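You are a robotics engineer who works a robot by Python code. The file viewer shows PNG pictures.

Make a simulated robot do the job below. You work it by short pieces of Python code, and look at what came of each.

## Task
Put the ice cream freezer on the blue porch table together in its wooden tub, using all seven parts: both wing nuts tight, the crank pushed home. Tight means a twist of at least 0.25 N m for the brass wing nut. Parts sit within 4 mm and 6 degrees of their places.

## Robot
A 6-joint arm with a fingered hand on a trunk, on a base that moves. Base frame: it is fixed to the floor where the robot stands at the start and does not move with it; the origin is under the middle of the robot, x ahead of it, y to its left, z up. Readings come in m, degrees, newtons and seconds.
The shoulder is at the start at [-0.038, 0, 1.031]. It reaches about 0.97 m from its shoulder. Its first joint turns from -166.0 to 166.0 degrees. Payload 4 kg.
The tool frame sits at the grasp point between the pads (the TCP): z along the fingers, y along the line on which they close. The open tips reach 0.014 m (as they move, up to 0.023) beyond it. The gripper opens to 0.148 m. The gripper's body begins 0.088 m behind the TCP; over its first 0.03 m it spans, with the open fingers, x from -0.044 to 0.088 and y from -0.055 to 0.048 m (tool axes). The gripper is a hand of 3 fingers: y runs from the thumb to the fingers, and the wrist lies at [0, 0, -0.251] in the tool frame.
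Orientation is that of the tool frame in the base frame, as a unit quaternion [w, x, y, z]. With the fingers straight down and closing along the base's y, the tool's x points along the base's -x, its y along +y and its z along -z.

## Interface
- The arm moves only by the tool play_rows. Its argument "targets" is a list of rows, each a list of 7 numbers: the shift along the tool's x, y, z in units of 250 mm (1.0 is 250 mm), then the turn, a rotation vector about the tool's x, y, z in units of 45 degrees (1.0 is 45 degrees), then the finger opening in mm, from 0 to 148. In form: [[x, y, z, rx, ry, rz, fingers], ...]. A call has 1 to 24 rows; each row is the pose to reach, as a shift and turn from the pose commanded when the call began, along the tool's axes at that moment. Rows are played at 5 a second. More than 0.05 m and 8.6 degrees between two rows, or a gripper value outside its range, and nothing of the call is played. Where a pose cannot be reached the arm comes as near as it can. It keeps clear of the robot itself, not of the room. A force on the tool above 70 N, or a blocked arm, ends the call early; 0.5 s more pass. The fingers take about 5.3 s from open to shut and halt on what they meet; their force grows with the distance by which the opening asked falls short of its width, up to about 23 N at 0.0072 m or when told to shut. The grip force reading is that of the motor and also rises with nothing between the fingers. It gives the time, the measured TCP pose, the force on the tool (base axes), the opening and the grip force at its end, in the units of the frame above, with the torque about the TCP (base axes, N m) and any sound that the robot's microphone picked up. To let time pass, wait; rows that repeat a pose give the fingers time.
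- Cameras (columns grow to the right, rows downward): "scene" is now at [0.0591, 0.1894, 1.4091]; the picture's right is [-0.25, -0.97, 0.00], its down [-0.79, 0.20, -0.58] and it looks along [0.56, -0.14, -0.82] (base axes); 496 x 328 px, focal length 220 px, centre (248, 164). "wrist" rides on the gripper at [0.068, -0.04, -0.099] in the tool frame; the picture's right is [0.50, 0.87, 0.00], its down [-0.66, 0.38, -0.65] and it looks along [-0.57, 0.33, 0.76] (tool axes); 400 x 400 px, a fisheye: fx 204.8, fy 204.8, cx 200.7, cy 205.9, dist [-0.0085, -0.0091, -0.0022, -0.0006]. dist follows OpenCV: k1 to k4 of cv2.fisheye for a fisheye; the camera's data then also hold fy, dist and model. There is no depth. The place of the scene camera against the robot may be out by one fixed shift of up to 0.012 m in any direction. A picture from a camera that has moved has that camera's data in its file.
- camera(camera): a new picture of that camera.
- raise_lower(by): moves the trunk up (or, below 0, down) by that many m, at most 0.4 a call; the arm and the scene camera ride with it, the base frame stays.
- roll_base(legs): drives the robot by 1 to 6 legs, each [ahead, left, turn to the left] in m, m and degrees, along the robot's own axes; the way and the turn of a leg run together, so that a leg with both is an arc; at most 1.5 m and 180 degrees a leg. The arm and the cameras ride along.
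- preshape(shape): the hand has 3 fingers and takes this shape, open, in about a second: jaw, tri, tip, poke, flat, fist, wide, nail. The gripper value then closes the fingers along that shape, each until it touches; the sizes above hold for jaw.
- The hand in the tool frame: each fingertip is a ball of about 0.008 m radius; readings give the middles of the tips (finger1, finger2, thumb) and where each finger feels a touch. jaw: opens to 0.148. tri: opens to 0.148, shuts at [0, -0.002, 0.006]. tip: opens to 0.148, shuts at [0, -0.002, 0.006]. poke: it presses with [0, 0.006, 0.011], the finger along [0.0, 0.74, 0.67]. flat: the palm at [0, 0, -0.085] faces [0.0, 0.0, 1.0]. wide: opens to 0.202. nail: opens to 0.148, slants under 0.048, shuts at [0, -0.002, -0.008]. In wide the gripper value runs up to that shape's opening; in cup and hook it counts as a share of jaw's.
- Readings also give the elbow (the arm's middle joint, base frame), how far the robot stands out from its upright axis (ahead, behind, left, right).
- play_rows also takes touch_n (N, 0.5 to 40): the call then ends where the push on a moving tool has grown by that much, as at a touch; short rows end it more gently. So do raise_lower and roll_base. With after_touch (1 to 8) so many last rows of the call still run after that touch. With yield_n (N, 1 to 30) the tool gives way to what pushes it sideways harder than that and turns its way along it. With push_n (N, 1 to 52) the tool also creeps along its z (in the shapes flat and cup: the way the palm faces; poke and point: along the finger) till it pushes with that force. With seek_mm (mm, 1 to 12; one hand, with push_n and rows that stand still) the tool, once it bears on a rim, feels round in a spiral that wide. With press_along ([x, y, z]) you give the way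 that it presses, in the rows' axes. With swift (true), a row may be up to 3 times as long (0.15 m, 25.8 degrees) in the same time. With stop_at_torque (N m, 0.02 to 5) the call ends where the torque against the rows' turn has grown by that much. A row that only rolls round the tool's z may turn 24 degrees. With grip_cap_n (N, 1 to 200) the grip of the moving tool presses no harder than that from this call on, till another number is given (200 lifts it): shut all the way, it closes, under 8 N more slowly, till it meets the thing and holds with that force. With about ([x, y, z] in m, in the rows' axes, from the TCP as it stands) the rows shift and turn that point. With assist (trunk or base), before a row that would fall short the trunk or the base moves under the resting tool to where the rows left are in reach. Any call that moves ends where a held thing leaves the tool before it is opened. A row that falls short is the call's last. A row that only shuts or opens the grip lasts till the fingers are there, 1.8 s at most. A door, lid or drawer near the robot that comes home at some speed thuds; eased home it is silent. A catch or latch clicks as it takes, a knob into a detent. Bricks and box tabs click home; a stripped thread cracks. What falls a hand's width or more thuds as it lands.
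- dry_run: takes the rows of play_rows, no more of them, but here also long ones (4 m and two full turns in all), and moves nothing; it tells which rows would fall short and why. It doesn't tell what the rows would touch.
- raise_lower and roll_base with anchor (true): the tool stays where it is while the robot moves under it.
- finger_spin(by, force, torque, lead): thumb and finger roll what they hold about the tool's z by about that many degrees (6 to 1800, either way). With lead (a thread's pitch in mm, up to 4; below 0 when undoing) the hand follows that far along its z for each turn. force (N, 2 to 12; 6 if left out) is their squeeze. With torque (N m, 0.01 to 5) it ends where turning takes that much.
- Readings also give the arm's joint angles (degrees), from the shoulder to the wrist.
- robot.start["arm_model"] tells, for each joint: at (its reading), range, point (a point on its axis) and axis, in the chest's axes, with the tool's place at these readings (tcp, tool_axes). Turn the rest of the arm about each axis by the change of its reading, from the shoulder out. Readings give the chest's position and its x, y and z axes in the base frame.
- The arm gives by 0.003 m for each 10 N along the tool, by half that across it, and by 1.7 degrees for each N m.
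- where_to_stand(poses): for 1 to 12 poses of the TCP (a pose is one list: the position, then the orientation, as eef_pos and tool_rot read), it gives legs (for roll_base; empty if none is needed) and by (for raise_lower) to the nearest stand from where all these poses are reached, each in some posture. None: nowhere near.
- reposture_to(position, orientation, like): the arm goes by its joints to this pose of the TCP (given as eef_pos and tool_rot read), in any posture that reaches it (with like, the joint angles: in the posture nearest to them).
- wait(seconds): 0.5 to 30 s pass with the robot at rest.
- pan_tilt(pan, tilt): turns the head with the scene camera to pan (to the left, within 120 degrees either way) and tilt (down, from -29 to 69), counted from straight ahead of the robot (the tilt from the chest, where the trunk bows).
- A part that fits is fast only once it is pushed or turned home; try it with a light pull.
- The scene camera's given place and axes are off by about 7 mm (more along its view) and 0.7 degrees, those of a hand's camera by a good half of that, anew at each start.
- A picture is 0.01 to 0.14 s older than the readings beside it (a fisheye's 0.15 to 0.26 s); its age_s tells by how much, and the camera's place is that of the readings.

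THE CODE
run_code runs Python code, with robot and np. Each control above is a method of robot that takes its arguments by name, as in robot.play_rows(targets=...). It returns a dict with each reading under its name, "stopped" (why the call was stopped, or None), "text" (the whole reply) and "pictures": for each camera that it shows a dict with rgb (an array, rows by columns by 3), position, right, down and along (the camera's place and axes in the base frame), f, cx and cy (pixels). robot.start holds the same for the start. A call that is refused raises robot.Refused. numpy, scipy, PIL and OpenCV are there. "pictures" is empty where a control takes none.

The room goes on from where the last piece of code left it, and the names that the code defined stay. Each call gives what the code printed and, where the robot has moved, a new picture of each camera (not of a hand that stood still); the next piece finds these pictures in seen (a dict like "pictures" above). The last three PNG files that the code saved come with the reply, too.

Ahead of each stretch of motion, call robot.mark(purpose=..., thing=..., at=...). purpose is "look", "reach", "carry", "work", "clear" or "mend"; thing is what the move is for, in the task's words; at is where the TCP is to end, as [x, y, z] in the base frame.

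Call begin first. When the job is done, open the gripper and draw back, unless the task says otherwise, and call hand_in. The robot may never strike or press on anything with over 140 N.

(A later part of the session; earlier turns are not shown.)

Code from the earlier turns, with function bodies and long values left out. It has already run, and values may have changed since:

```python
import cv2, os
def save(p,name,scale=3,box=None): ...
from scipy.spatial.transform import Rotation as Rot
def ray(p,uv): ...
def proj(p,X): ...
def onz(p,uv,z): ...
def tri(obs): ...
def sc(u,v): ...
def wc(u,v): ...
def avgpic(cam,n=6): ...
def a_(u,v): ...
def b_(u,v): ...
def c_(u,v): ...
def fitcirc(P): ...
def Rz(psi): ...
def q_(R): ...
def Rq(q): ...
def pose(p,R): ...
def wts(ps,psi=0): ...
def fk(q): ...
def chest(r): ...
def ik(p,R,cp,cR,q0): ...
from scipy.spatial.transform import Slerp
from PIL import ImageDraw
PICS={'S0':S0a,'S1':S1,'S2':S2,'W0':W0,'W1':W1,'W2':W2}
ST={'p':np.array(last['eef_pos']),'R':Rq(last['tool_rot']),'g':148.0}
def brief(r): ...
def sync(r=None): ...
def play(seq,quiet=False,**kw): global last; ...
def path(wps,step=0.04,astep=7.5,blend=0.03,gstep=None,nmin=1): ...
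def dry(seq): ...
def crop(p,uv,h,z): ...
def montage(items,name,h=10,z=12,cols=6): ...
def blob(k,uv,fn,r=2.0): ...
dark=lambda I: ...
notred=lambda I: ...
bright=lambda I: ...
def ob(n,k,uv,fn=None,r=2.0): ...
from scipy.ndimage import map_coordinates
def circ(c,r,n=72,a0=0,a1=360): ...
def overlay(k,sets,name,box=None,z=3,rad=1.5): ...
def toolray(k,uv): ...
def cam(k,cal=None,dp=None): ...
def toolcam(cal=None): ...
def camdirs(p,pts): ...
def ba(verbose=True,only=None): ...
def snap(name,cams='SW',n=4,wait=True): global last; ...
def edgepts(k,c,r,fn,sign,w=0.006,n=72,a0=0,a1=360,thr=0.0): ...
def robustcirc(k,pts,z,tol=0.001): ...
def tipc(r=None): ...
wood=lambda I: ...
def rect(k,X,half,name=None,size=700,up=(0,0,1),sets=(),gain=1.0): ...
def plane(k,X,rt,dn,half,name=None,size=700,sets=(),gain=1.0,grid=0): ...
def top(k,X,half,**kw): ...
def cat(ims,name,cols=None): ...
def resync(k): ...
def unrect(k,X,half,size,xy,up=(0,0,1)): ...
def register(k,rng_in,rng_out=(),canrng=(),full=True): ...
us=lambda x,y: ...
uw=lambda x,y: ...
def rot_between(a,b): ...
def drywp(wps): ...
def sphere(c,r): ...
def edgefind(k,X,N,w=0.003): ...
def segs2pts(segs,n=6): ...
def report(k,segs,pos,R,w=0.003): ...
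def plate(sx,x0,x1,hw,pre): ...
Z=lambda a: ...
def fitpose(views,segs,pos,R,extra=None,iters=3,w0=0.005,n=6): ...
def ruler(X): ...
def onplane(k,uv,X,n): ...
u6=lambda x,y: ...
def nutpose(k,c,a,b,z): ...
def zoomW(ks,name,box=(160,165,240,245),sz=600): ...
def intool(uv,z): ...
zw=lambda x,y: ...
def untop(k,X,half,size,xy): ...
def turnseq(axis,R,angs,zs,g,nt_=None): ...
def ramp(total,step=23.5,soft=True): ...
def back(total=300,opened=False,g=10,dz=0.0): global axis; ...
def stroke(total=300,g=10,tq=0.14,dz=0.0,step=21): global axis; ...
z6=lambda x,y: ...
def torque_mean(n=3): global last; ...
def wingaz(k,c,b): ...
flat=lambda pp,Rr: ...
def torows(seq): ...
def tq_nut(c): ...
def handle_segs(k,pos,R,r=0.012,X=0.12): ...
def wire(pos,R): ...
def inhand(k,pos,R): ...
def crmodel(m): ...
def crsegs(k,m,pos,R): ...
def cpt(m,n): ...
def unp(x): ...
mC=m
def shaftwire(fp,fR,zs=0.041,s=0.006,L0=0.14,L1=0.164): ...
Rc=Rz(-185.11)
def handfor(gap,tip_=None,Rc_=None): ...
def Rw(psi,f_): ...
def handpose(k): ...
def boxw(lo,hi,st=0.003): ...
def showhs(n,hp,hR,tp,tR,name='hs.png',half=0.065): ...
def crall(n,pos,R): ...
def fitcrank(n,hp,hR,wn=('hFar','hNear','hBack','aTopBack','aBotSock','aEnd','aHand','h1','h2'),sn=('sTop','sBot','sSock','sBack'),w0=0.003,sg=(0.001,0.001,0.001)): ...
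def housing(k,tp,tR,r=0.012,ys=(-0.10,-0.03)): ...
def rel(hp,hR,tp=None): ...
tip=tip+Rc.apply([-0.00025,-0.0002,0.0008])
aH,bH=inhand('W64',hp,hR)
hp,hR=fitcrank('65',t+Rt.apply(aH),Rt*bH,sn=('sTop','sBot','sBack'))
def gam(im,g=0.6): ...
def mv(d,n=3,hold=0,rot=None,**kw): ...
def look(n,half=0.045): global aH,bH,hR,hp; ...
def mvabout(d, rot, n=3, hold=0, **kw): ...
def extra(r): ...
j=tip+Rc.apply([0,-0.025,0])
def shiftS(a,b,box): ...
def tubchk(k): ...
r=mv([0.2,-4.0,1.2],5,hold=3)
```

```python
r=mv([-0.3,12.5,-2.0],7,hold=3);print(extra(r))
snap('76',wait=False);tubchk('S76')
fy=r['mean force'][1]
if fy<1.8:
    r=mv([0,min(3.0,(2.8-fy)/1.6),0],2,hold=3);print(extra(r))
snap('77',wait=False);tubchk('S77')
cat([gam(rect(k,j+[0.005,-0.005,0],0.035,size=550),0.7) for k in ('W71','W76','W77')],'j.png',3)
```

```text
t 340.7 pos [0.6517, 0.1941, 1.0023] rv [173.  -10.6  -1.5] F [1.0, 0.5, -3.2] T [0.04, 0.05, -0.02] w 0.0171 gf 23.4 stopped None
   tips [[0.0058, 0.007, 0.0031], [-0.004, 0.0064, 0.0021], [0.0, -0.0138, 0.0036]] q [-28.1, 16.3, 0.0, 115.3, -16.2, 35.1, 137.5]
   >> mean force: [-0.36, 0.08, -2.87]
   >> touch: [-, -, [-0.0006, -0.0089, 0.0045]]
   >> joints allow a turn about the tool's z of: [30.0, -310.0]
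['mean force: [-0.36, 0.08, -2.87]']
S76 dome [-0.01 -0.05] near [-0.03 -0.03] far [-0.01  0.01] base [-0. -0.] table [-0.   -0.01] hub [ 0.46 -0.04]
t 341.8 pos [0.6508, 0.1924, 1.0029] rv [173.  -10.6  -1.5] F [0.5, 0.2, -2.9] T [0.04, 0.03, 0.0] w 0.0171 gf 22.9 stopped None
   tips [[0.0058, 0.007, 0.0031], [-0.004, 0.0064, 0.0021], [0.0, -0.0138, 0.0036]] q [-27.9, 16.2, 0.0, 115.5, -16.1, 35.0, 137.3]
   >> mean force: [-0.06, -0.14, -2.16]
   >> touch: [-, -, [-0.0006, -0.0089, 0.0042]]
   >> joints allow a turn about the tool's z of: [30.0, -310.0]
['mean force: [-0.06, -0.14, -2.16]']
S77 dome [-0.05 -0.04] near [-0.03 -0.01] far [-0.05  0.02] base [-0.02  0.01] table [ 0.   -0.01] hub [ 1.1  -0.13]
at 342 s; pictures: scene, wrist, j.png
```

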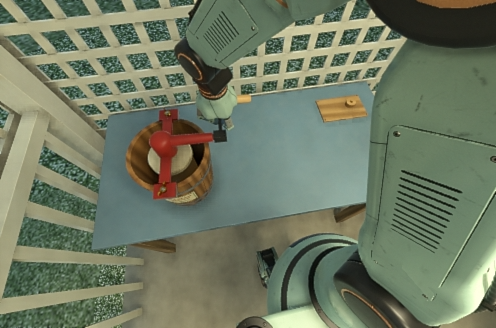

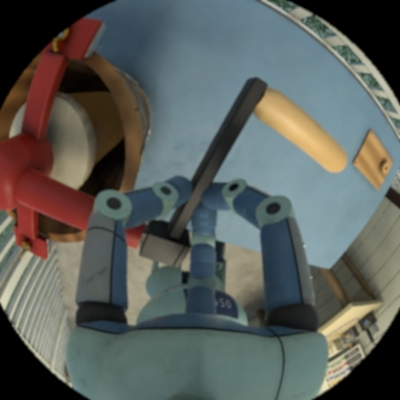

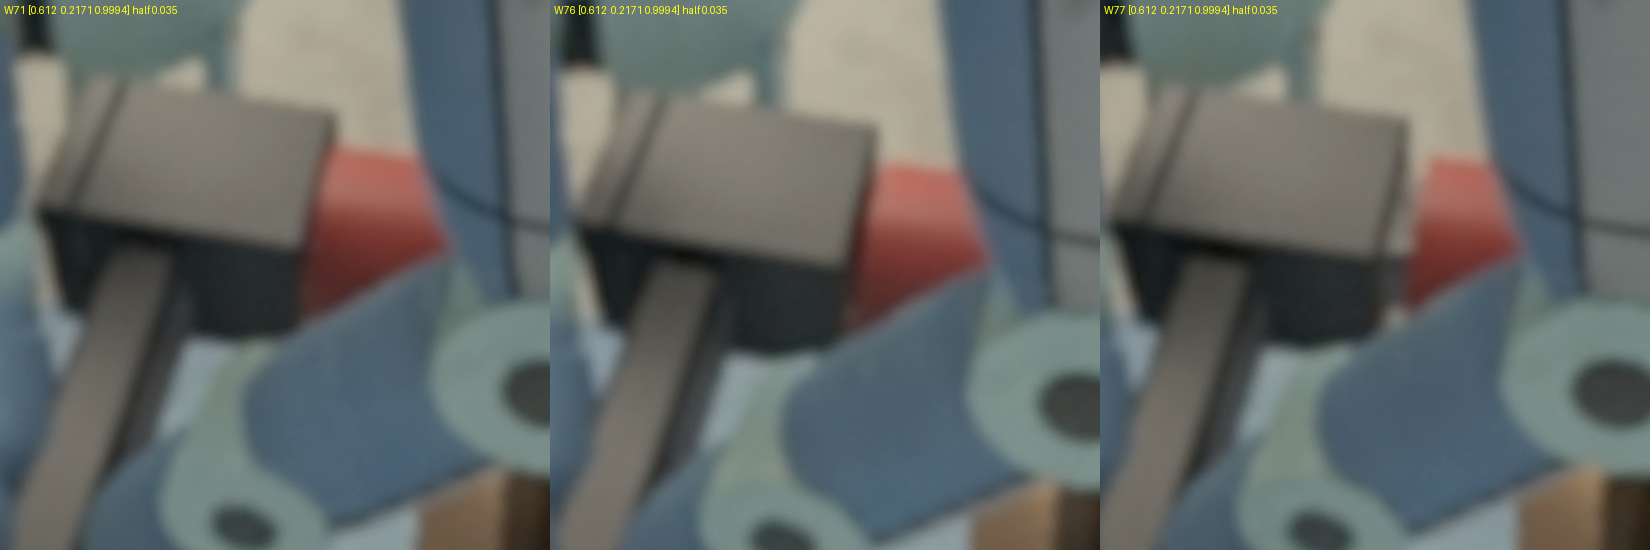

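```python
import io,contextlib
FY={'68':0,'69':-2.2,'70':-5.9,'71':0,'72':0,'73':-9.9,'74':-13.8,'75':-19.2,'76':0,'77':0}
sav=(aH,bH);RES={}
def featshift(k0,k,X,half=0.018,size=120):
    ims=[np.array(plane(q,X,(1,0,0),(0,-1,0),h,size=int(size*h/half)).convert('L')).astype(np.float32) for q,h in((k0,half*1.5),(k,half*1.5))]
    o=size//4;W=np.array([[1,0,o],[0,1,o]],np.float32)
    c,W=cv2.findTransformECC(ims[0][o:o+size,o:o+size].copy(),ims[1],W,cv2.MOTION_TRANSLATION,(3,100,1e-6),None,1)
    return (W[:,2]-o)*2*half/size*1000*[1,-1]
for n in FY:
    t,Rt=handpose('W'+n)
    with contextlib.redirect_stdout(io.StringIO()):
        h_,R_=fitcrank(n,t+Rt.apply(aH),Rt*bH,wn=('hFar','hNear','aTopBack','aBotSock','aEnd','aHand','h1','h2'),sn=('sTop','sBot','sBack'),w0=0.004,sg=(0.001,0.003,0.001))
    aH,bH=inhand('W'+n,h_,R_);RES[n]=(h_,R_)
    f1=featshift('W71','W'+n,(0.735,0.33,0.96));f2=featshift('W71','W'+n,(0.617,0.315,1.005))
    print(n,FY[n],'socket',(Rc.inv().apply(h_+R_.apply([0,mC[2],0])-tip)*1000).round(1),'armend',(Rc.inv().apply(h_+R_.apply([0.125,0,0])-tip)*1000).round(1),'rot',(Rc.inv()*R_).as_rotvec(degrees=True).round(2),'inhand',bH.as_rotvec(degrees=True).round(1),'cmd',(Rc.inv().apply(PICS['W'+n]['cmd']-PICS['W71']['cmd'])*1000).round(1),'frame',f1.round(1),f2.round(1))
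```

```text
68 0 socket [-0.3 -9.  -0.6] armend [124.6   9.5   2.5] rot [ 0.18 -1.42  0.21] inhand [  0.4 -12.1  -1.7] cmd [-0.6 14.5  0.6] frame [-0.7  0.4] [ 1.  -4.1]
69 -2.2 socket [ -0.3 -24.4  -0.3] armend [125.   -8.6   1.1] rot [ 0.1  -0.64 -0.99] inhand [  0.5 -11.3  -2.7] cmd [ 0.  -2.4  0. ] frame [2.  0.3] [1.6 0.6]
70 -5.9 socket [ -0.6 -24.9   0.1] armend [124.8  -9.7   1.9] rot [ 0.56 -0.75 -1.28] inhand [  1.  -11.6  -3. ] cmd [-0.  -4.6  0. ] frame [2. 1.] [1.8 0.8]
71 0 socket [ -1.2 -24.5  -1. ] armend [123.5  -5.2   3.3] rot [ 0.15 -1.93  0.62] inhand [  0.4 -12.8  -1.1] cmd [0. 0. 0.] frame [ 0. -0.] [ 0. -0.]
72 0 socket [ -0.4 -22.4  -0.9] armend [124.3  -2.2   1.7] rot [ 0.45 -1.1   0.99] inhand [  0.7 -11.9  -0.8] cmd [0.  2.6 0. ] frame [ 0.7 -0.1] [ 0.9 -0.9]
73 -9.9 socket [ -0.7 -25.1   0. ] armend [124.7 -10.4   1.4] rot [ 0.5  -0.55 -1.5 ] inhand [  1.1 -11.3  -3.3] cmd [ 0.  -6.8  0. ] frame [2.  0.8] [1.9 1.3]
74 -13.8 socket [ -0.3 -24.6  -0. ] armend [125.1 -10.    1.5] rot [ 0.48 -0.65 -1.58] inhand [  1.1 -11.4  -3.3] cmd [ 0.1 -9.   0.8] frame [2.2 0.6] [1.9 1.3]
75 -19.2 socket [ -0.8 -24.4   0. ] armend [124.5  -9.2   2.4] rot [ 0.39 -1.05 -1.31] inhand [  0.9 -11.9  -3.2] cmd [  0.3 -13.    2. ] frame [1.5 0.1] [1.3 1.3]
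76 0 socket [  0.3 -23.5   0.7] armend [125.2  -5.1   4.9] rot [ 0.1  -1.91  0.16] inhand [  0.3 -12.7  -1.7] cmd [ 0.  -0.5  0. ] frame [ 2.  -0.2] [ 2.6 -0.5]
77 0 socket [ -0.2 -21.5   0.3] armend [124.6  -2.6   5. ] rot [-0.28 -2.2   0.42] inhand [ -0.  -13.   -1.4] cmd [0.  1.2 0. ] frame [ 0.6 -0.4] [ 1.7 -1.4]
at 342 s; pictures: none, as the robot has not moved
```

```python
ims=[]
for n in ('77','72','76','71','69','70','73','75'):
    h_,R_=RES[n];c=h_+R_.apply([0,mC[2],0]);u=R_.apply([0.68,0,0.73]);ax=R_.apply([0,-1,0])
    im=gam(plane('W'+n,c,ax,u,0.02,size=800),0.6).crop((290,0,510,800));d=ImageDraw.Draw(im);d.text((4,4),n,fill=(255,255,0))
    for i in range(-5,6): d.line([110+i*20,780,110+i*20,800 if i else 760],fill=(0,255,255));d.line([110+i*20,20,110+i*20,30 if i else 50],fill=(0,255,255))
    ims.append(im);print(n,'cam in crank',(R_.inv().apply(cam('W'+n)['position']-c)*1000).round(1))
cat(ims,'g.png')
np.set_printoptions(linewidth=220)
ts=np.arange(-5,6.1,0.5)
for lab_,off in (('low',(0.009,0.0115)),('up',(-0.0115,-0.009)),('mid',(0.002,0.006))):
  print(lab_,ts)
  for n in ('77','72','76','71','69','70','73','75'):
    h_,R_=RES[n];c=h_+R_.apply([0,mC[2],0]);u=R_.apply([0.68,0,0.73]);ax=R_.apply([0,-1,0]);p=cam('W'+n)
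    Q=c+ts[:,None,None]/1000*ax+np.linspace(*off,8)[None,:,None]*u;uv=proj(p,Q);I=p['rgb'].astype(float)
    v=np.array([map_coordinates(I[...,ch],[uv[...,1]-.5,uv[...,0]-.5],order=1).mean(1) for ch in range(3)])
    red=v[0]-v[1];lo=red[:3].mean();hi=red.max();i=np.argmax(red>(lo+hi)/2);e=np.interp((lo+hi)/2,red[i-1:i+1],ts[i-1:i+1])
    print(n,'red edge %.2f'%e,'G',v[1].round().astype(int))
```

```text
77 cam in crank [  97.5  -18.4 -126.9]
72 cam in crank [ 100.1  -19.7 -124.4]
76 cam in crank [  98.7  -19.  -126.4]
71 cam in crank [  98.   -18.8 -125.3]
69 cam in crank [ 102.6  -17.3 -124.1]
70 cam in crank [ 102.3  -18.7 -123.9]
73 cam in crank [ 102.7  -19.4 -123.9]
75 cam in crank [ 101.1  -21.6 -124.5]
low [-5.  -4.5 -4.  -3.5 -3.  -2.5 -2.  -1.5 -1.  -0.5  0.   0.5  1.   1.5  2.   2.5  3.   3.5  4.   4.5  5.   5.5  6. ]
77 red edge -1.87 G [20 20 20 20 20 20 20 21 24 30 40 53 66 75 80 79 75 71 67 66 66 66 66]
72 red edge -0.78 G [20 20 20 21 21 21 20 21 25 32 44 57 68 74 75 71 68 66 67 68 69 69 69]
76 red edge -0.78 G [22 21 21 21 21 21 21 22 24 27 31 35 39 43 46 50 55 59 62 65 67 68 69]
71 red edge -1.12 G [21 20 20 20 20 20 20 21 22 25 29 32 36 40 43 48 52 57 62 65 68 69 69]
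69 red edge -0.94 G [21 21 21 21 21 21 21 21 23 26 29 31 33 34 36 38 43 47 52 57 61 65 68]
70 red edge -0.65 G [23 23 23 23 23 23 22 22 23 25 27 29 30 31 32 33 36 39 43 48 53 59 64]
73 red edge -0.70 G [20 20 20 20 20 20 19 19 19 21 23 24 26 27 29 31 34 38 42 47 52 56 61]
75 red edge -1.06 G [22 21 21 20 20 20 20 20 21 23 25 27 28 29 30 33 36 41 47 52 57 62 65]
up [-5.  -4.5 -4.  -3.5 -3.  -2.5 -2.  -1.5 -1.  -0.5  0.   0.5  1.   1.5  2.   2.5  3.   3.5  4.   4.5  5.   5.5  6. ]
77 red edge 3.15 G [ 83  83  82  82  82  80  76  69  62  59  64  78  95 110 118 118 111 101  91  84  80  79  77]
72 red edge 1.98 G [85 84 84 83 83 81 77 70 60 51 47 54 67 79 85 87 85 82 79 78 77 76 75]
76 red edge 1.34 G [86 86 86 85 85 83 80 75 66 57 52 55 65 76 83 86 86 84 83 81 80 79 79]
71 red edge -0.20 G [83 83 82 81 80 78 73 65 58 55 59 67 74 78 79 80 79 79 78 77 76 76 75]
69 red edge -0.05 G [86 86 85 85 84 82 77 71 65 62 64 72 79 83 84 84 83 83 83 82 81 81 80]
70 red edge 0.32 G [89 89 88 88 87 86 84 79 72 66 64 68 75 81 85 86 86 86 85 84 84 84 84]
73 red edge 0.58 G [86 85 84 84 83 83 81 77 70 64 60 63 69 76 81 84 84 83 82 82 82 83 83]
75 red edge 0.27 G [87 86 86 85 84 82 78 72 64 59 59 65 72 78 82 83 82 82 81 81 82 81 81]
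mid [-5.  -4.5 -4.  -3.5 -3.  -2.5 -2.  -1.5 -1.  -0.5  0.   0.5  1.   1.5  2.   2.5  3.   3.5  4.   4.5  5.   5.5  6. ]
77 red edge 2.57 G [27 27 26 26 26 25 24 25 27 30 32 34 33 33 32 30 27 25 23 22 23 24 26]
72 red edge 1.44 G [26 26 25 25 25 24 23 22 21 20 18 17 17 18 20 21 21 21 21 21 21 22 23]
76 red edge 0.53 G [29 29 28 28 27 26 25 23 22 20 19 20 21 22 23 23 23 23 23 23 23 24 26]
71 red edge -0.81 G [27 26 26 25 24 22 20 19 19 19 20 20 20 20 20 20 20 20 20 20 21 21 22]
69 red edge -0.90 G [26 25 25 25 25 24 23 23 22 22 22 22 21 21 21 21 20 21 21 21 21 21 21]
70 red edge -0.72 G [27 27 27 27 27 26 24 23 22 23 23 23 23 23 23 23 23 23 23 24 24 24 24]
73 red edge -0.50 G [24 23 23 23 23 22 22 21 21 21 22 22 22 22 22 22 22 22 22 22 22 22 23]
75 red edge -0.98 G [24 24 24 23 23 23 23 23 24 24 23 22 21 21 21 21 21 22 21 21 22 22 22]
at 342 s; pictures: g.png
```

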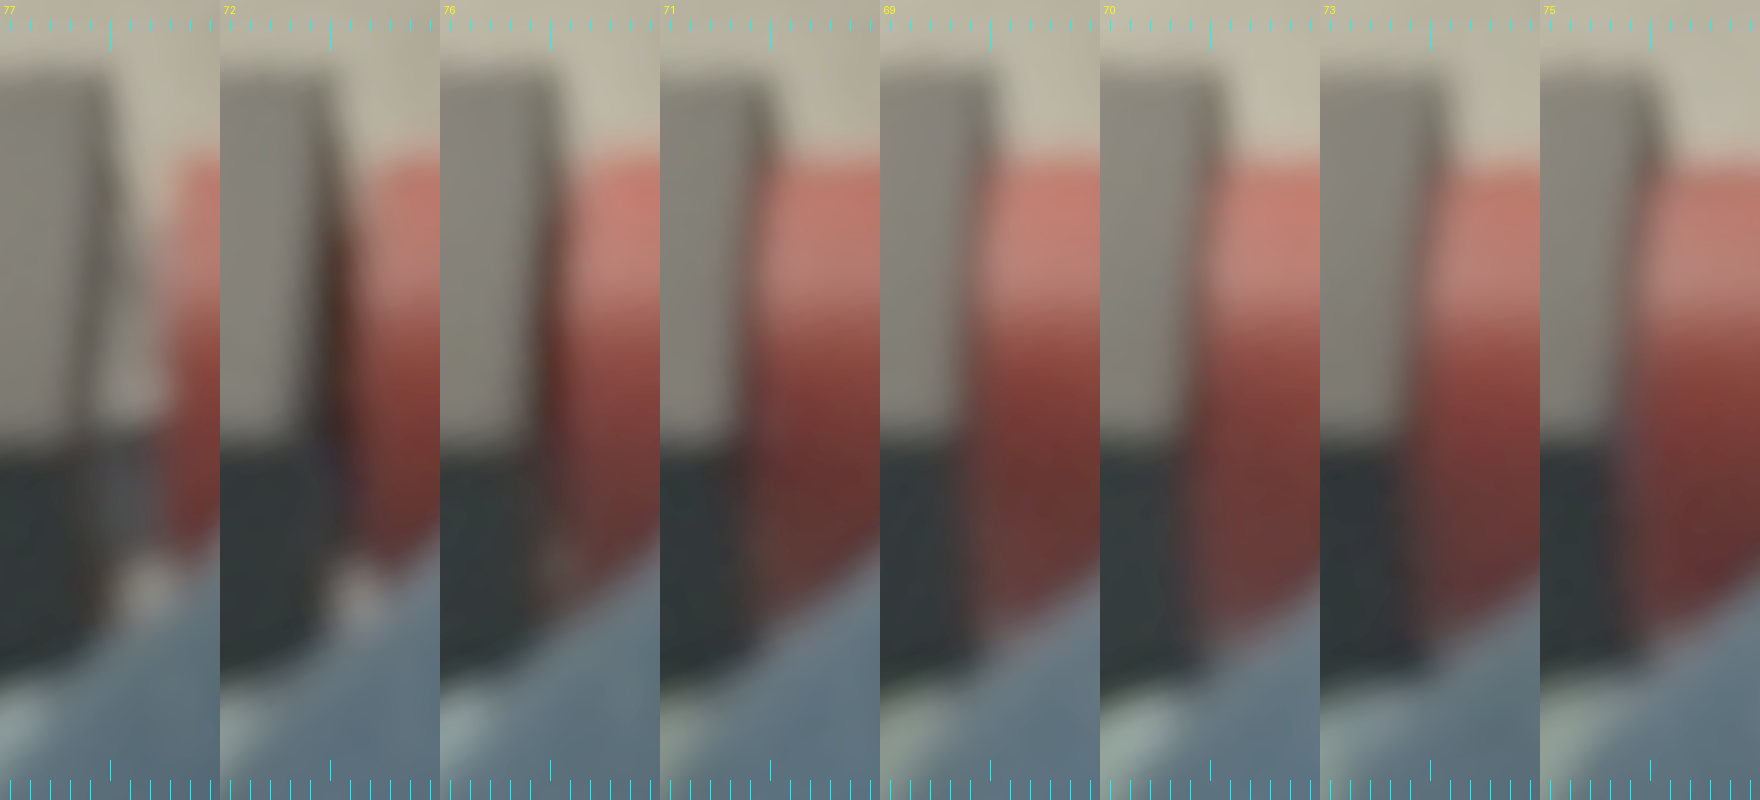

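```python
robot.mark(purpose='work',thing='crank',at=[0.6515,0.1955,1.003])
p0=ST['p'].copy();R_=ST['R']
ds=[1,3,5.5,8,10.5,13,15,16.5,17.3,17.3,16.5,15,13,10.5,8,5.5,3,1,-0.7,-2,-3,-3.8,-4.3]
r=play([(p0+Rc.apply([0,d/1000,0]),R_,0) for d in ds],touch_n=7);print(extra(r))
look('78');tubchk('S78')
```

```text
t 343.6 pos [0.6497, 0.1843, 1.0042] rv [173.  -10.7  -1.4] F [-0.3, 2.4, -1.3] T [0.06, 0.03, 0.03] w 0.017 gf 23.2 stopped stopped in row 6: the force on the tool changed by as much as was asked; the commanded pose now lies on the row's line, as far along as the tool got
   tips [[0.0062, 0.0056, 0.0023], [-0.0045, 0.0055, 0.0015], [-0.0004, -0.0147, 0.0045]] q [-27.1, 15.6, 0.0, 116.3, -15.9, 34.5, 136.3]
   >> touch: [-, -, [0.0001, -0.0099, 0.0043]]
   >> joints allow a turn about the tool's z of: [30.0, -310.0]
   >> stopped in row 6: the force on the tool changed by as much as was asked; the commanded pose now lies on the row's line, as far along as the tool got
[]
settled [0.6498, 0.1843, 1.0041] -cmd [ 0.1  0.  -0.1] ['mean force: [0.39, 3.01, -1.22]', 'touch: [-, -, [0.0002, -0.0097, 0.0047]]'] T [0.1, 0.03, 0.0]
pos [0.604  0.196  0.9997] ypr [   7.16   -1.28 -179.59] sd [0.1 0.3 0.3 8.7 6.4 2.4] {'W78hFar': 0.2, 'W78hNear': -0.2, 'W78aTopBack': 0.4, 'W78aBotSock': -0.2, 'W78aEnd': 0.1, 'W78aHand': -0.2, 'W78h1': -0.2, 'W78h2': 0.4, 'S78sTop': -0.1, 'S78sBot': 0.2, 'S78sBack': 0.1} [-0.2 -1.6  0.2]
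pos [0.604  0.196  0.9997] ypr [   7.16   -1.29 -179.56] sd [0.1 0.3 0.3 8.7 6.4 2.4] {'W78hFar': 0.2, 'W78hNear': -0.2, 'W78aTopBack': 0.4, 'W78aBotSock': -0.2, 'W78aEnd': 0.1, 'W78aHand': -0.2, 'W78h1': -0.2, 'W78h2': 0.4, 'S78sTop': -0.2, 'S78sBot': 0.2, 'S78sBack': 0.1} [-0.2 -1.6  0.2]
in hand [-0.0469 -0.006  -0.0041] [  0.27 -12.12   0.32]
socket centre vs tip (X,Y,Z mm) [ -0.1 -16.8  -0.3] rot [ 0.3  -1.33  2.04]
S78 dome [ 0.06 -0.09] near [0.09 0.01] far [-0.01 -0.02] base [ 0.04 -0.09] table [-0.01 -0.03] hub [ 2.71 -0.16]
at 344 s; pictures: scene, wrist, hs.png
```

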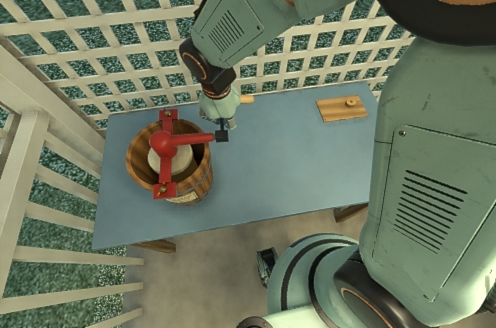

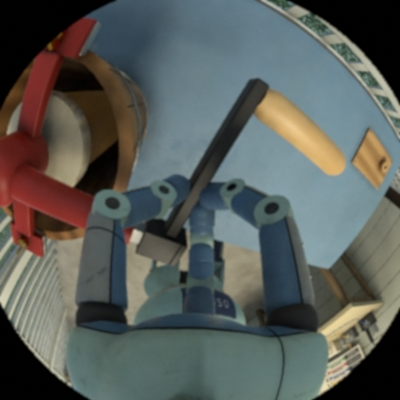

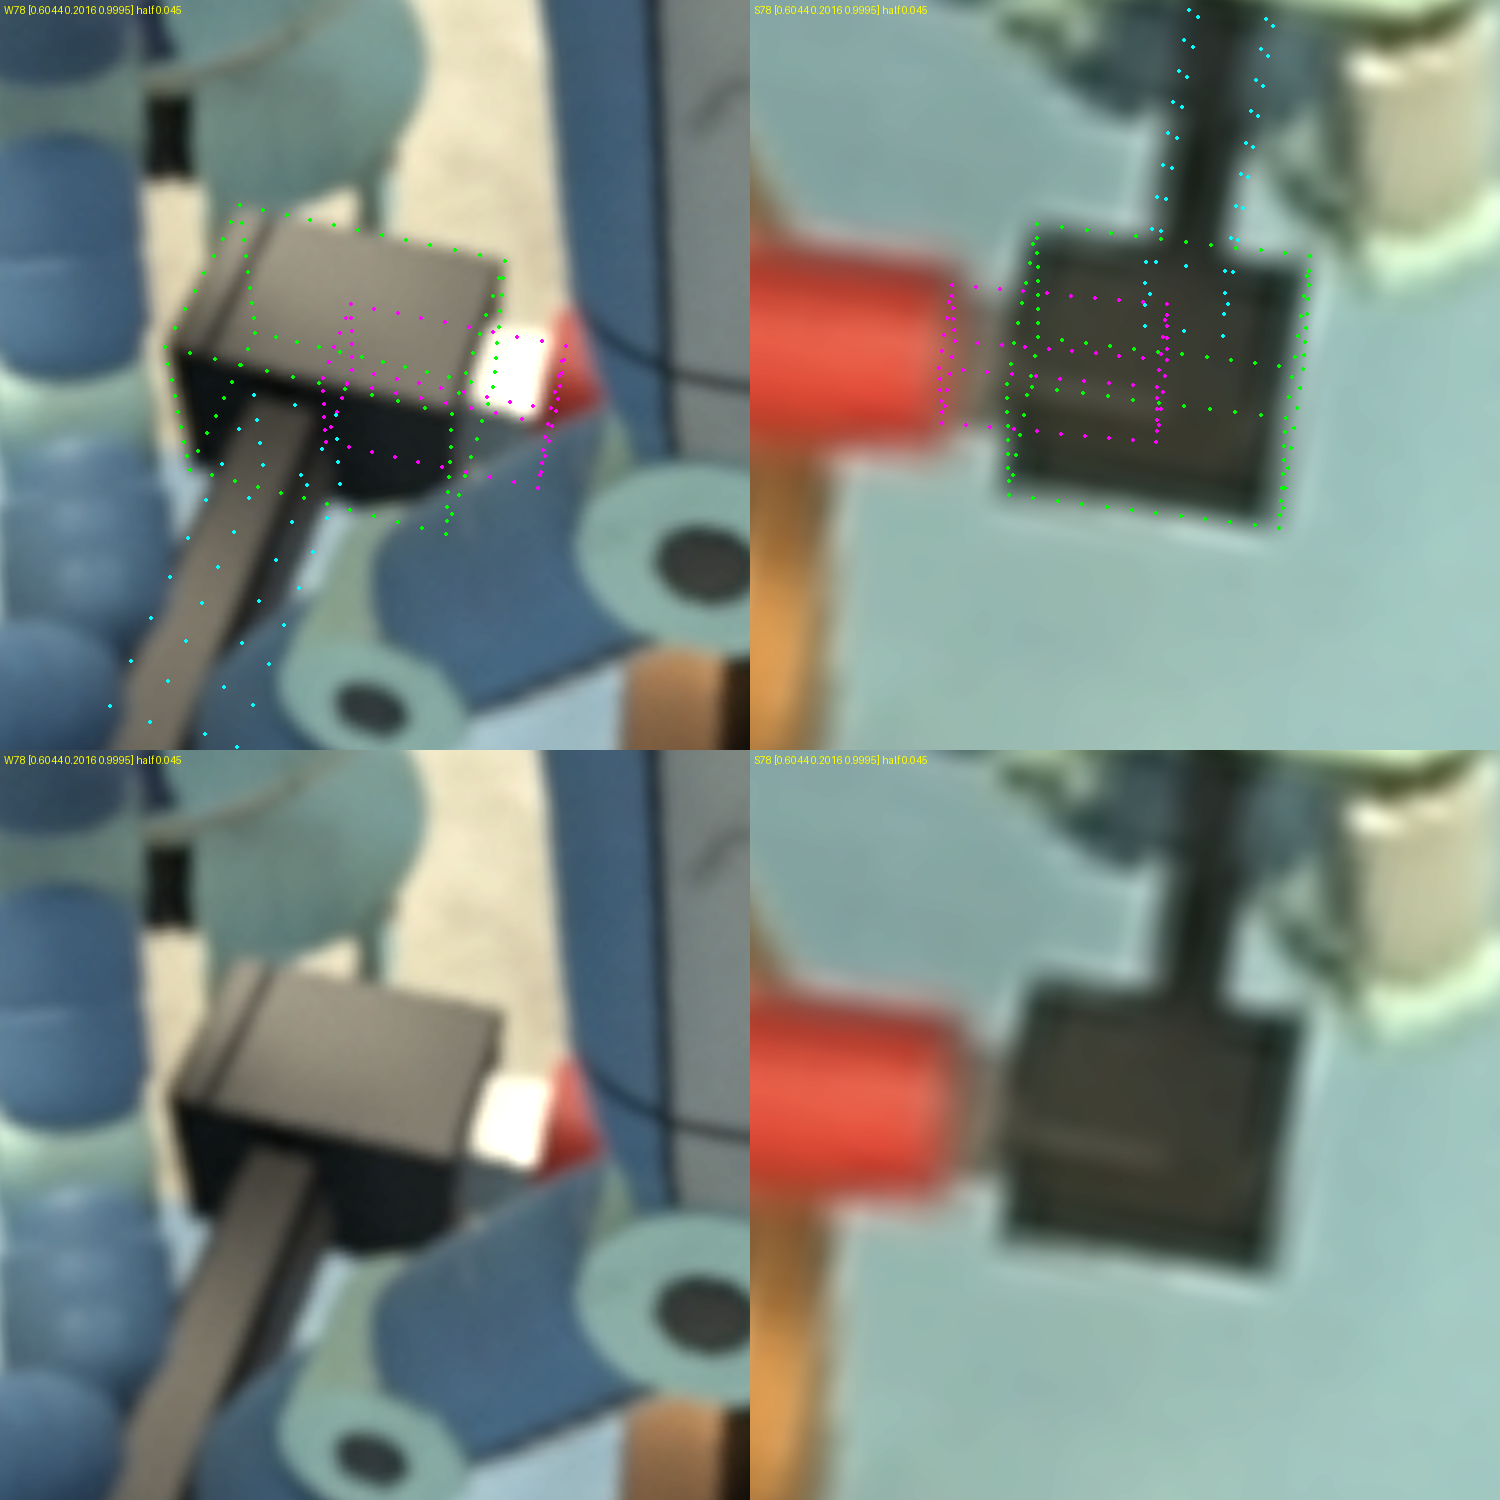

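```python
r=mv([0.1,-12.3,-0.4],10,touch_n=8);print(extra(r))
look('79');tubchk('S79')
```

```text
t 346.4 pos [0.6518, 0.1949, 1.0025] rv [173.  -10.5  -1.5] F [-1.5, -3.5, -2.4] T [0.03, 0.05, 0.04] w 0.0163 gf 23.3 stopped None
   tips [[0.0062, 0.006, 0.0032], [-0.0044, 0.0056, 0.0019], [-0.0004, -0.0142, 0.003]] q [-28.3, 16.5, 0.0, 115.0, -16.3, 35.3, 137.7]
   >> touch: [-, -, [0.0007, -0.0088, 0.0035]]
   >> joints allow a turn about the tool's z of: [30.0, -310.0]
[]
settled [0.6518, 0.1949, 1.0025] -cmd [ 0.9 -1.6 -2.1] ['mean force: [-1.4, -3.2, -1.88]', 'touch: [-, -, [-0.0003, -0.0086, 0.0037]]'] T [0.05, 0.04, 0.06]
pos [0.6056 0.2035 0.9994] ypr [  4.71  -2.68 179.56] sd [0.2 0.3 0.3 8.9 6.6 2.4] {'W79hFar': 0.1, 'W79hNear': -0.1, 'W79aTopBack': 0.4, 'W79aBotSock': -0.2, 'W79aEnd': 0.2, 'W79aHand': -0.2, 'W79h1': -0.3, 'W79h2': 0.3, 'S79sTop': -0.4, 'S79sBot': 0.1, 'S79sBack': -0.1} [-0.2  1.  -0. ]
pos [0.6056 0.2035 0.9994] ypr [  4.71  -2.7  179.55] sd [0.2 0.3 0.3 8.9 6.5 2.4] {'W79hFar': 0.1, 'W79hNear': -0.1, 'W79aTopBack': 0.4, 'W79aBotSock': -0.2, 'W79aEnd': 0.2, 'W79aHand': -0.2, 'W79h1': -0.2, 'W79h2': 0.3, 'S79sTop': -0.4, 'S79sBot': 0.1, 'S79sBack': -0.0} [-0.2  1.  -0. ]
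in hand [-0.0469 -0.0031 -0.0051] [ -0.44 -13.35  -2.1 ]
socket centre vs tip (X,Y,Z mm) [  0.  -24.4   0.2] rot [-0.68 -2.65 -0.39]
S79 dome [-0.13 -0.  ] near [-0.18 -0.06] far [-0.09  0.05] base [-0.09 -0.03] table [0.06 0.02] hub [-0.22 -0.04]
at 347 s; pictures: scene, wrist, hs.png
```

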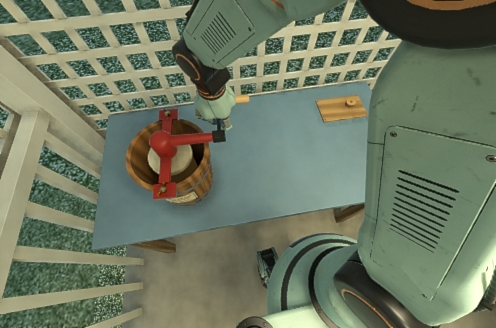

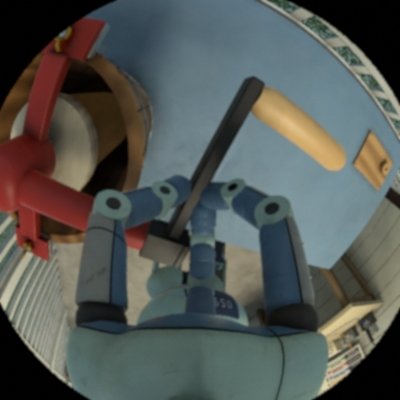

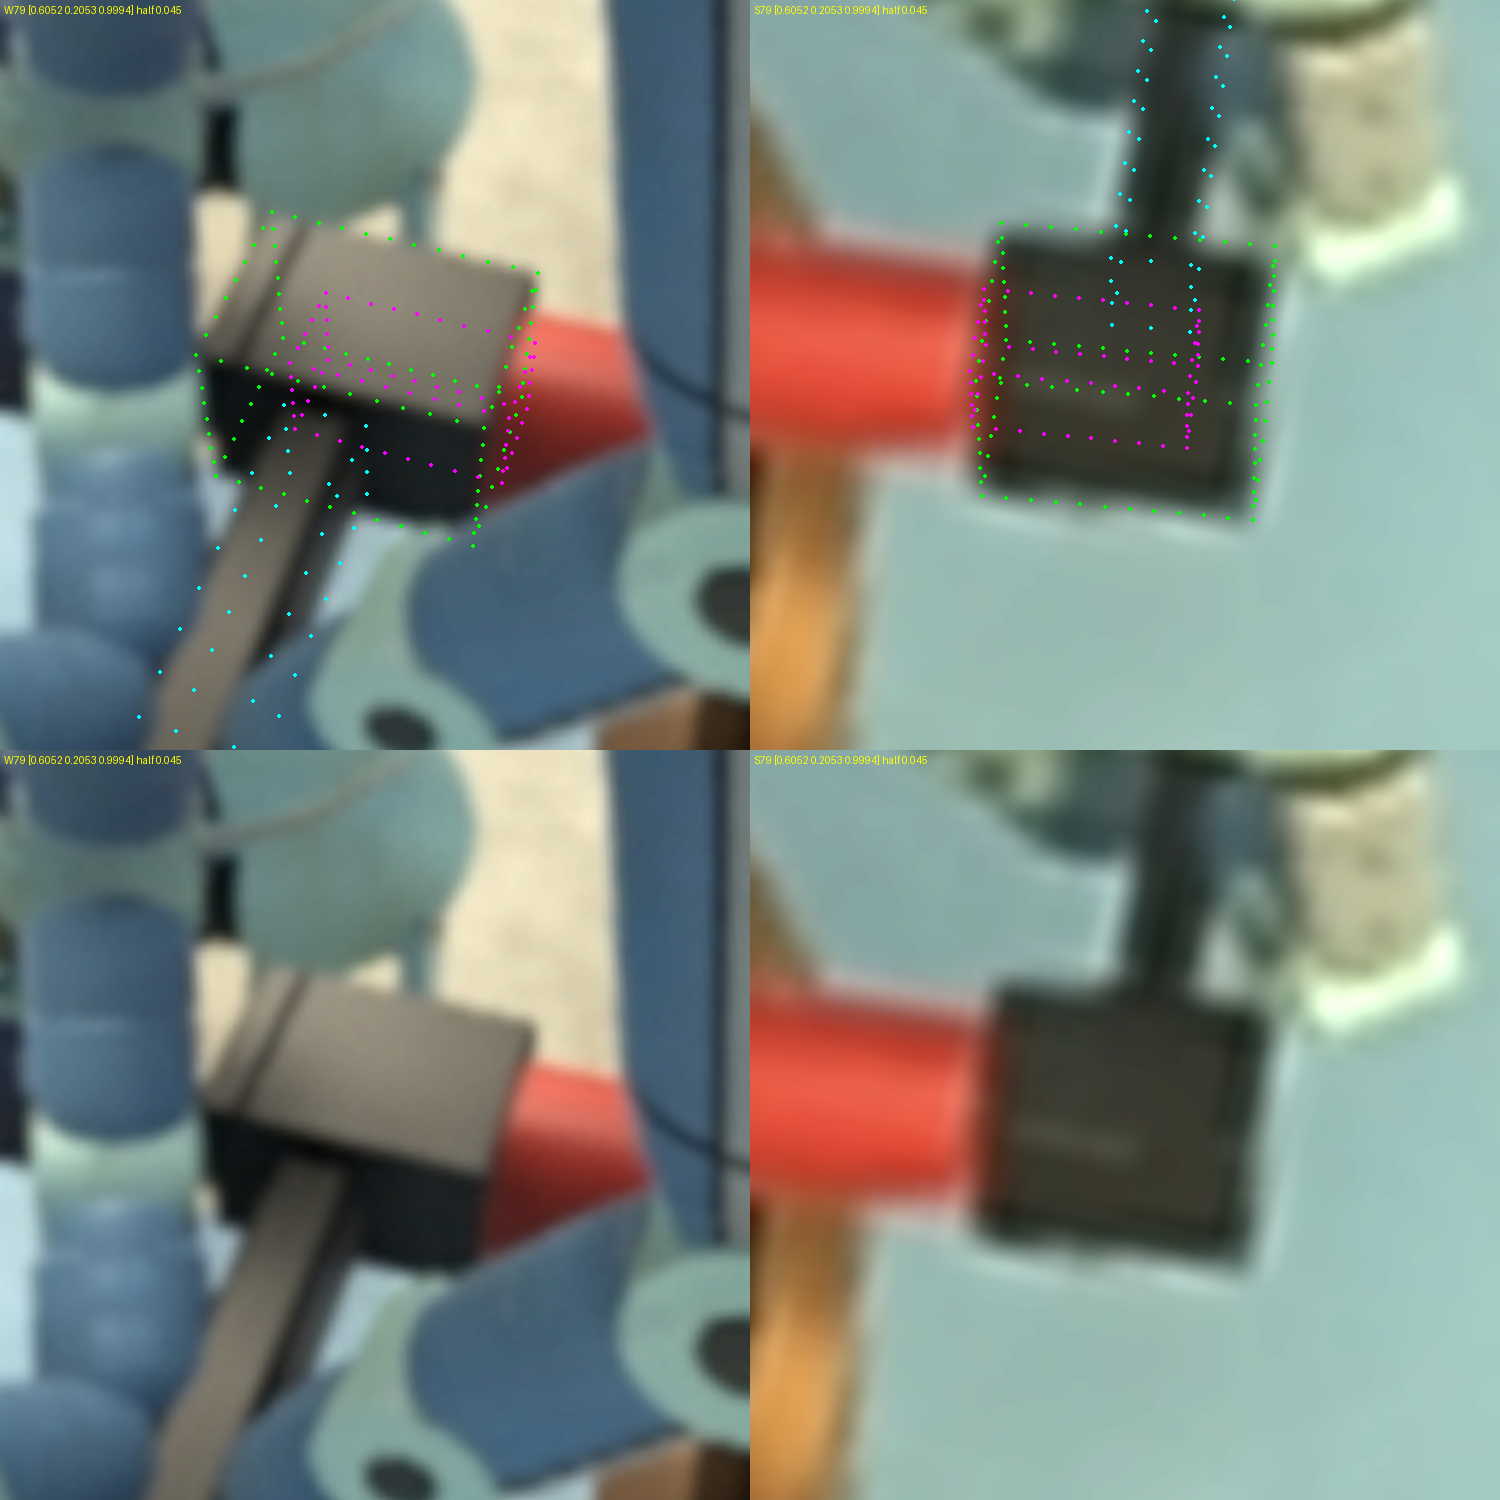

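```python
H=hp.copy()
def at(X,Y,Z): return H+Rc.apply([X,Y,Z])
robot.mark(purpose='reach',thing='crank',at=[float(v) for v in at(0.034,0.0075,-0.006)])
p0=ST['p'].copy();R_=ST['R']
Rm=Slerp([0,1],Rot.concatenate([R_,Rc]))(0.5)
g0=ST['g'];ST['g']=30
seq=path([(at(0.046,0.011,-0.0065),Rm,58),(at(0.034,0.008,-0.007),Rc,62)],step=0.003,astep=2,blend=0.002,gstep=5)
ST['g']=g0
r=play([(p0,R_,30)]+seq);print(len(seq),extra(r))
snap('80');tubchk('S80')
def fitfree(n,hp,hR,wn=('hFar','hNear','aTopBack','aBotSock','aEnd','aHand','h1','h2'),sn=('sTop','sBot')):
    ex=lambda p,R:(p-H)/0.0015
    for w in (0.007,0.003): hp,hR=fitpose({'W'+n:list(wn),'S'+n:list(sn)},crall(n,hp,hR),hp,hR,ex,iters=2,w0=w)
    rel(hp,hR);t,Rt=handpose('W'+n);print('tips in crank',(hR.inv().apply(t+Rt.apply(PICS['W'+n]['tips'])-hp)*1000).round(1).tolist());return hp,hR
hp,hR=fitfree('80',hp,hR);showhs('80',hp,hR,tip,Rc,half=0.06)
```

```text
t 350.3 pos [0.6395, 0.1916, 1.0054] rv [174.6   0.1   0. ] F [0.2, 0.5, 0.4] T [0.0, 0.02, 0.01] w 0.0622 gf 0.0 stopped None
   tips [[0.034, 0.0186, 0.0061], [-0.0334, 0.019, 0.0063], [0.0, -0.0394, 0.0058]] q [-25.2, 18.9, 0.0, 109.3, -3.7, 46.1, 123.3]
   >> joints allow a turn about the tool's z of: [50.0, -290.0]
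12 []
settled [0.6395, 0.1918, 1.0053] -cmd [ 0.8 -0.7 -1.1] ['mean force: [-0.06, -0.09, 0.09]'] T [0.0, -0.01, 0.03]
S80 dome [-0.07 -0.09] near [-0.   -0.05] far [-0.07 -0.02] base [-0.03 -0.02] table [ 0.02 -0.02] hub [-0.56 -0.06]
pos [0.6053 0.2032 0.9994] ypr [  5.21  -3.76 179.97] sd [0.1 0.3 0.2 8.4 5.5 2.5] {'W80hFar': 0.1, 'W80hNear': -0.2, 'W80aTopBack': 0.2, 'W80aBotSock': -0.1, 'W80aEnd': 0.1, 'W80aHand': -0.3, 'W80h1': -0.2, 'W80h2': 0.3, 'S80sTop': -0.3, 'S80sBot': 0.2} [-0.2 -0.2  0. ]
pos [0.6053 0.2032 0.9994] ypr [  5.2   -3.75 179.98] sd [0.1 0.3 0.2 8.4 5.6 2.5] {'W80hFar': 0.1, 'W80hNear': -0.2, 'W80aTopBack': 0.2, 'W80aBotSock': -0.1, 'W80aEnd': 0.1, 'W80aHand': -0.3, 'W80h1': -0.2, 'W80h2': 0.3, 'S80sTop': -0.3, 'S80sBot': 0.2} [-0.2 -0.2  0. ]
socket centre vs tip (X,Y,Z mm) [ -0.  -24.1   0.1] rot [-0.35 -3.73  0.09]
tips in crank [[68.6, 26.9, -4.0], [1.4, 27.0, 0.6], [34.9, -31.2, -2.4]]
at 351 s; pictures: scene, wrist, hs.png
```

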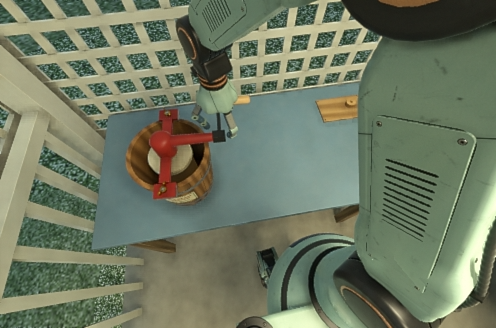

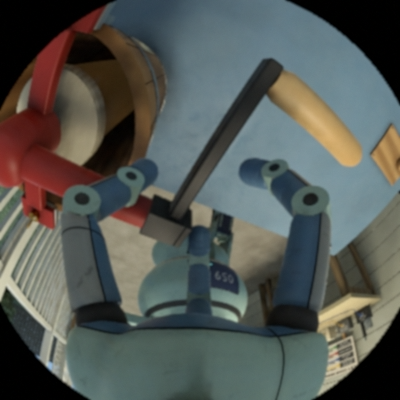

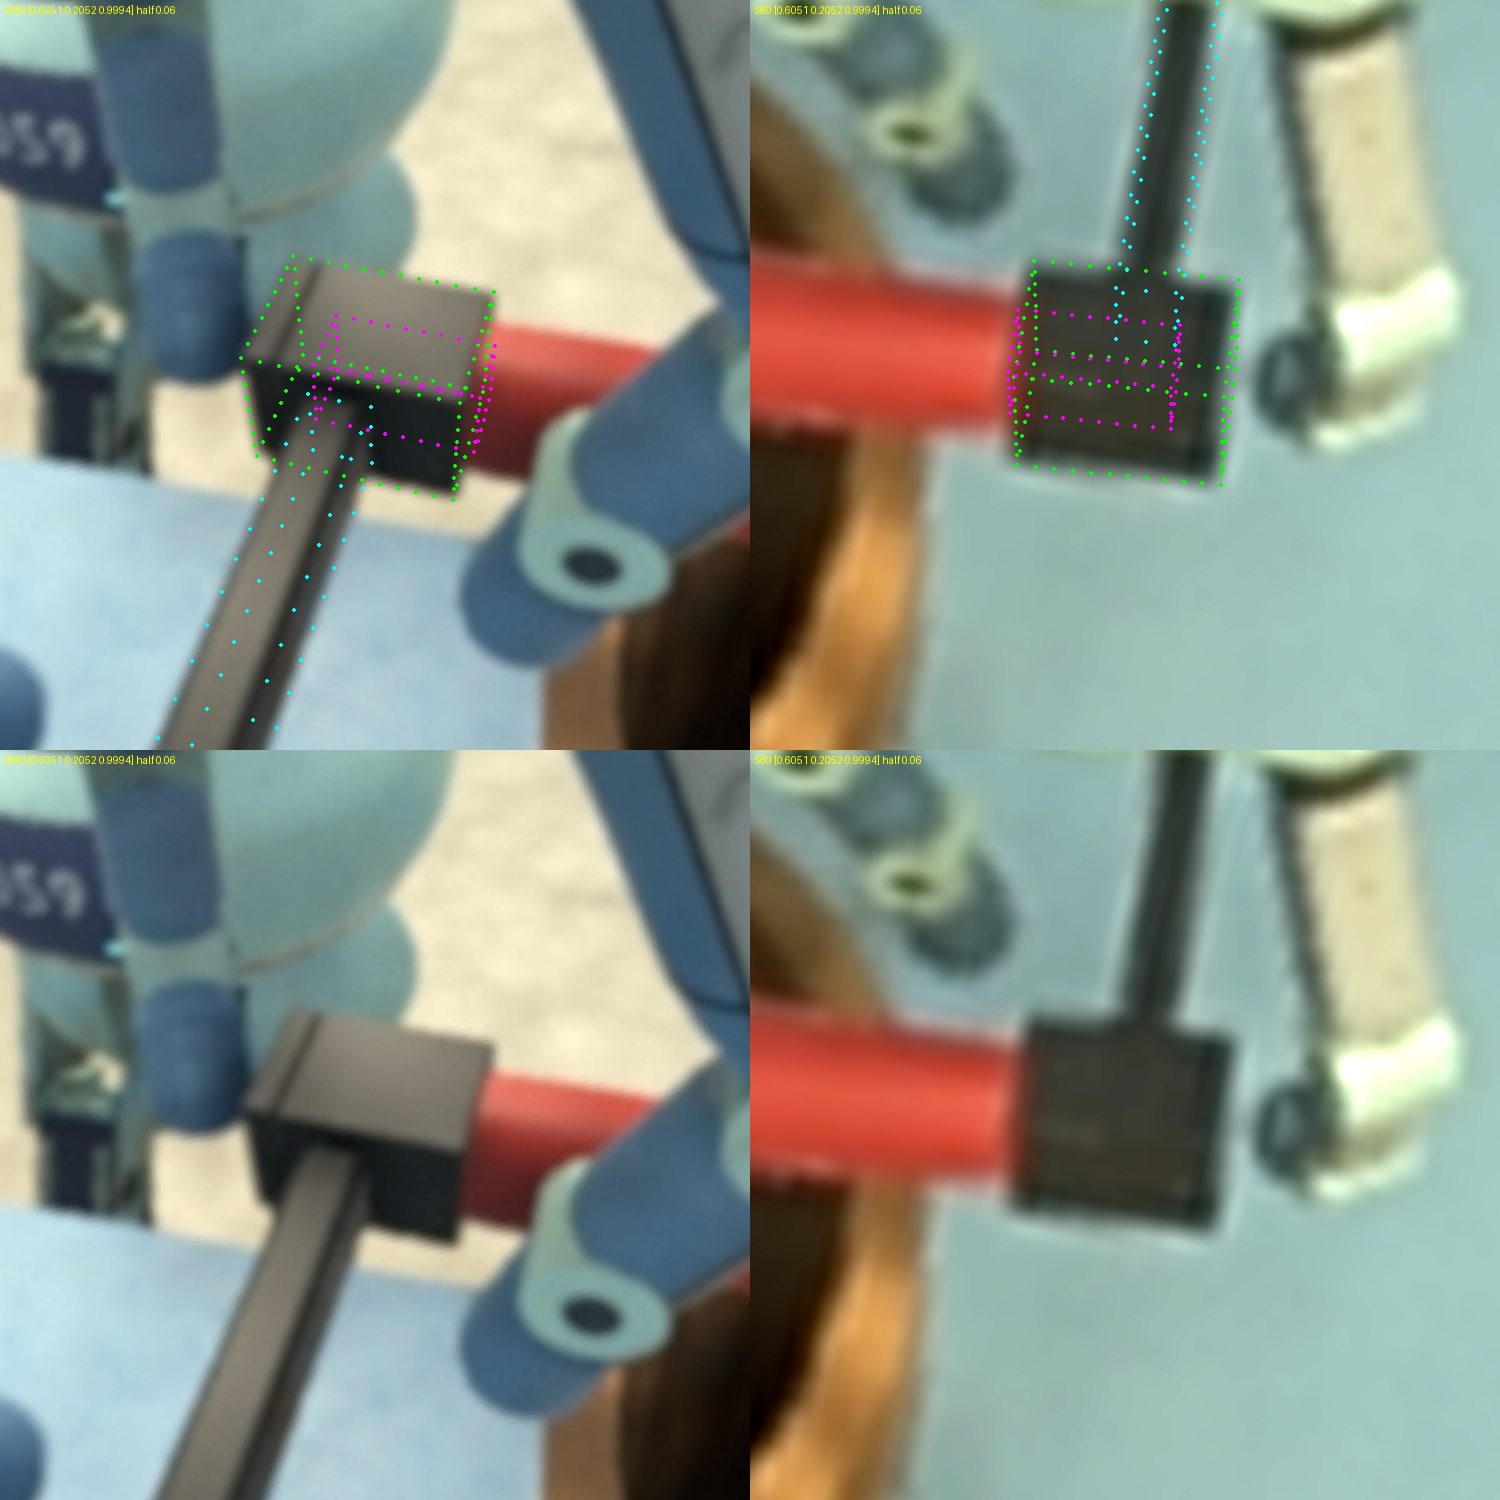

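```python
robot.mark(purpose='work',thing='crank',at=[float(v) for v in at(0.034,0.0,-0.006)])
r=mv([-0.3,-12,0.5],8,hold=3);print(extra(r))
snap('81',wait=False);tubchk('S81')
hp,hR=fitfree('81',hp,hR);showhs('81',hp,hR,tip,Rc,half=0.06)
```

```text
t 353.5 pos [0.6399, 0.2018, 1.0052] rv [175.1   0.1   0. ] F [1.0, -8.4, -0.3] T [-0.06, -0.04, 0.24] w 0.0629 gf 0.1 stopped None
   tips [[0.034, 0.0186, 0.0061], [-0.0343, 0.0223, 0.0062], [0.0, -0.0394, 0.0058]] q [-26.4, 19.6, 0.0, 108.3, -4.0, 46.7, 124.3]
   >> mean force: [0.54, -5.96, 0.12]
   >> touch: [-, [-0.0344, 0.0169, 0.0059], -]
   >> joints allow a turn about the tool's z of: [40.0, -290.0]
['mean force: [0.54, -5.96, 0.12]']
S81 dome [-0.3   0.03] near [-0.2   0.12] far [-0.24  0.18] base [-0.18  0.07] table [0.09 0.05] hub [-0.08  0.24]
pos [0.6057 0.2031 0.9993] ypr [   5.02   -3.41 -179.72] sd [0.2 0.3 0.2 9.6 6.  2.6] {'W81hFar': -0.0, 'W81hNear': -0.2, 'W81aTopBack': 0.3, 'W81aBotSock': -0.2, 'W81aEnd': 0.3, 'W81aHand': -0.2, 'W81h1': -0.2, 'W81h2': 0.3, 'S81sTop': -0.5, 'S81sBot': 0.0} [ 0.1 -0.3 -0. ]
pos [0.6057 0.2031 0.9994] ypr [   5.02   -3.42 -179.73] sd [0.2 0.3 0.2 9.6 6.  2.7] {'W81hFar': -0.0, 'W81hNear': -0.1, 'W81aTopBack': 0.3, 'W81aBotSock': -0.2, 'W81aEnd': 0.3, 'W81aHand': -0.2, 'W81h1': -0.2, 'W81h2': 0.3, 'S81sTop': -0.5, 'S81sBot': 0.0} [ 0.1 -0.3 -0. ]
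socket centre vs tip (X,Y,Z mm) [  0.3 -24.    0.1] rot [-0.04 -3.43 -0.1 ]
tips in crank [[68.3, 16.8, -4.2], [0.2, 20.5, -0.1], [34.4, -41.2, -2.5]]
at 353 s; pictures: scene, wrist, hs.png
```

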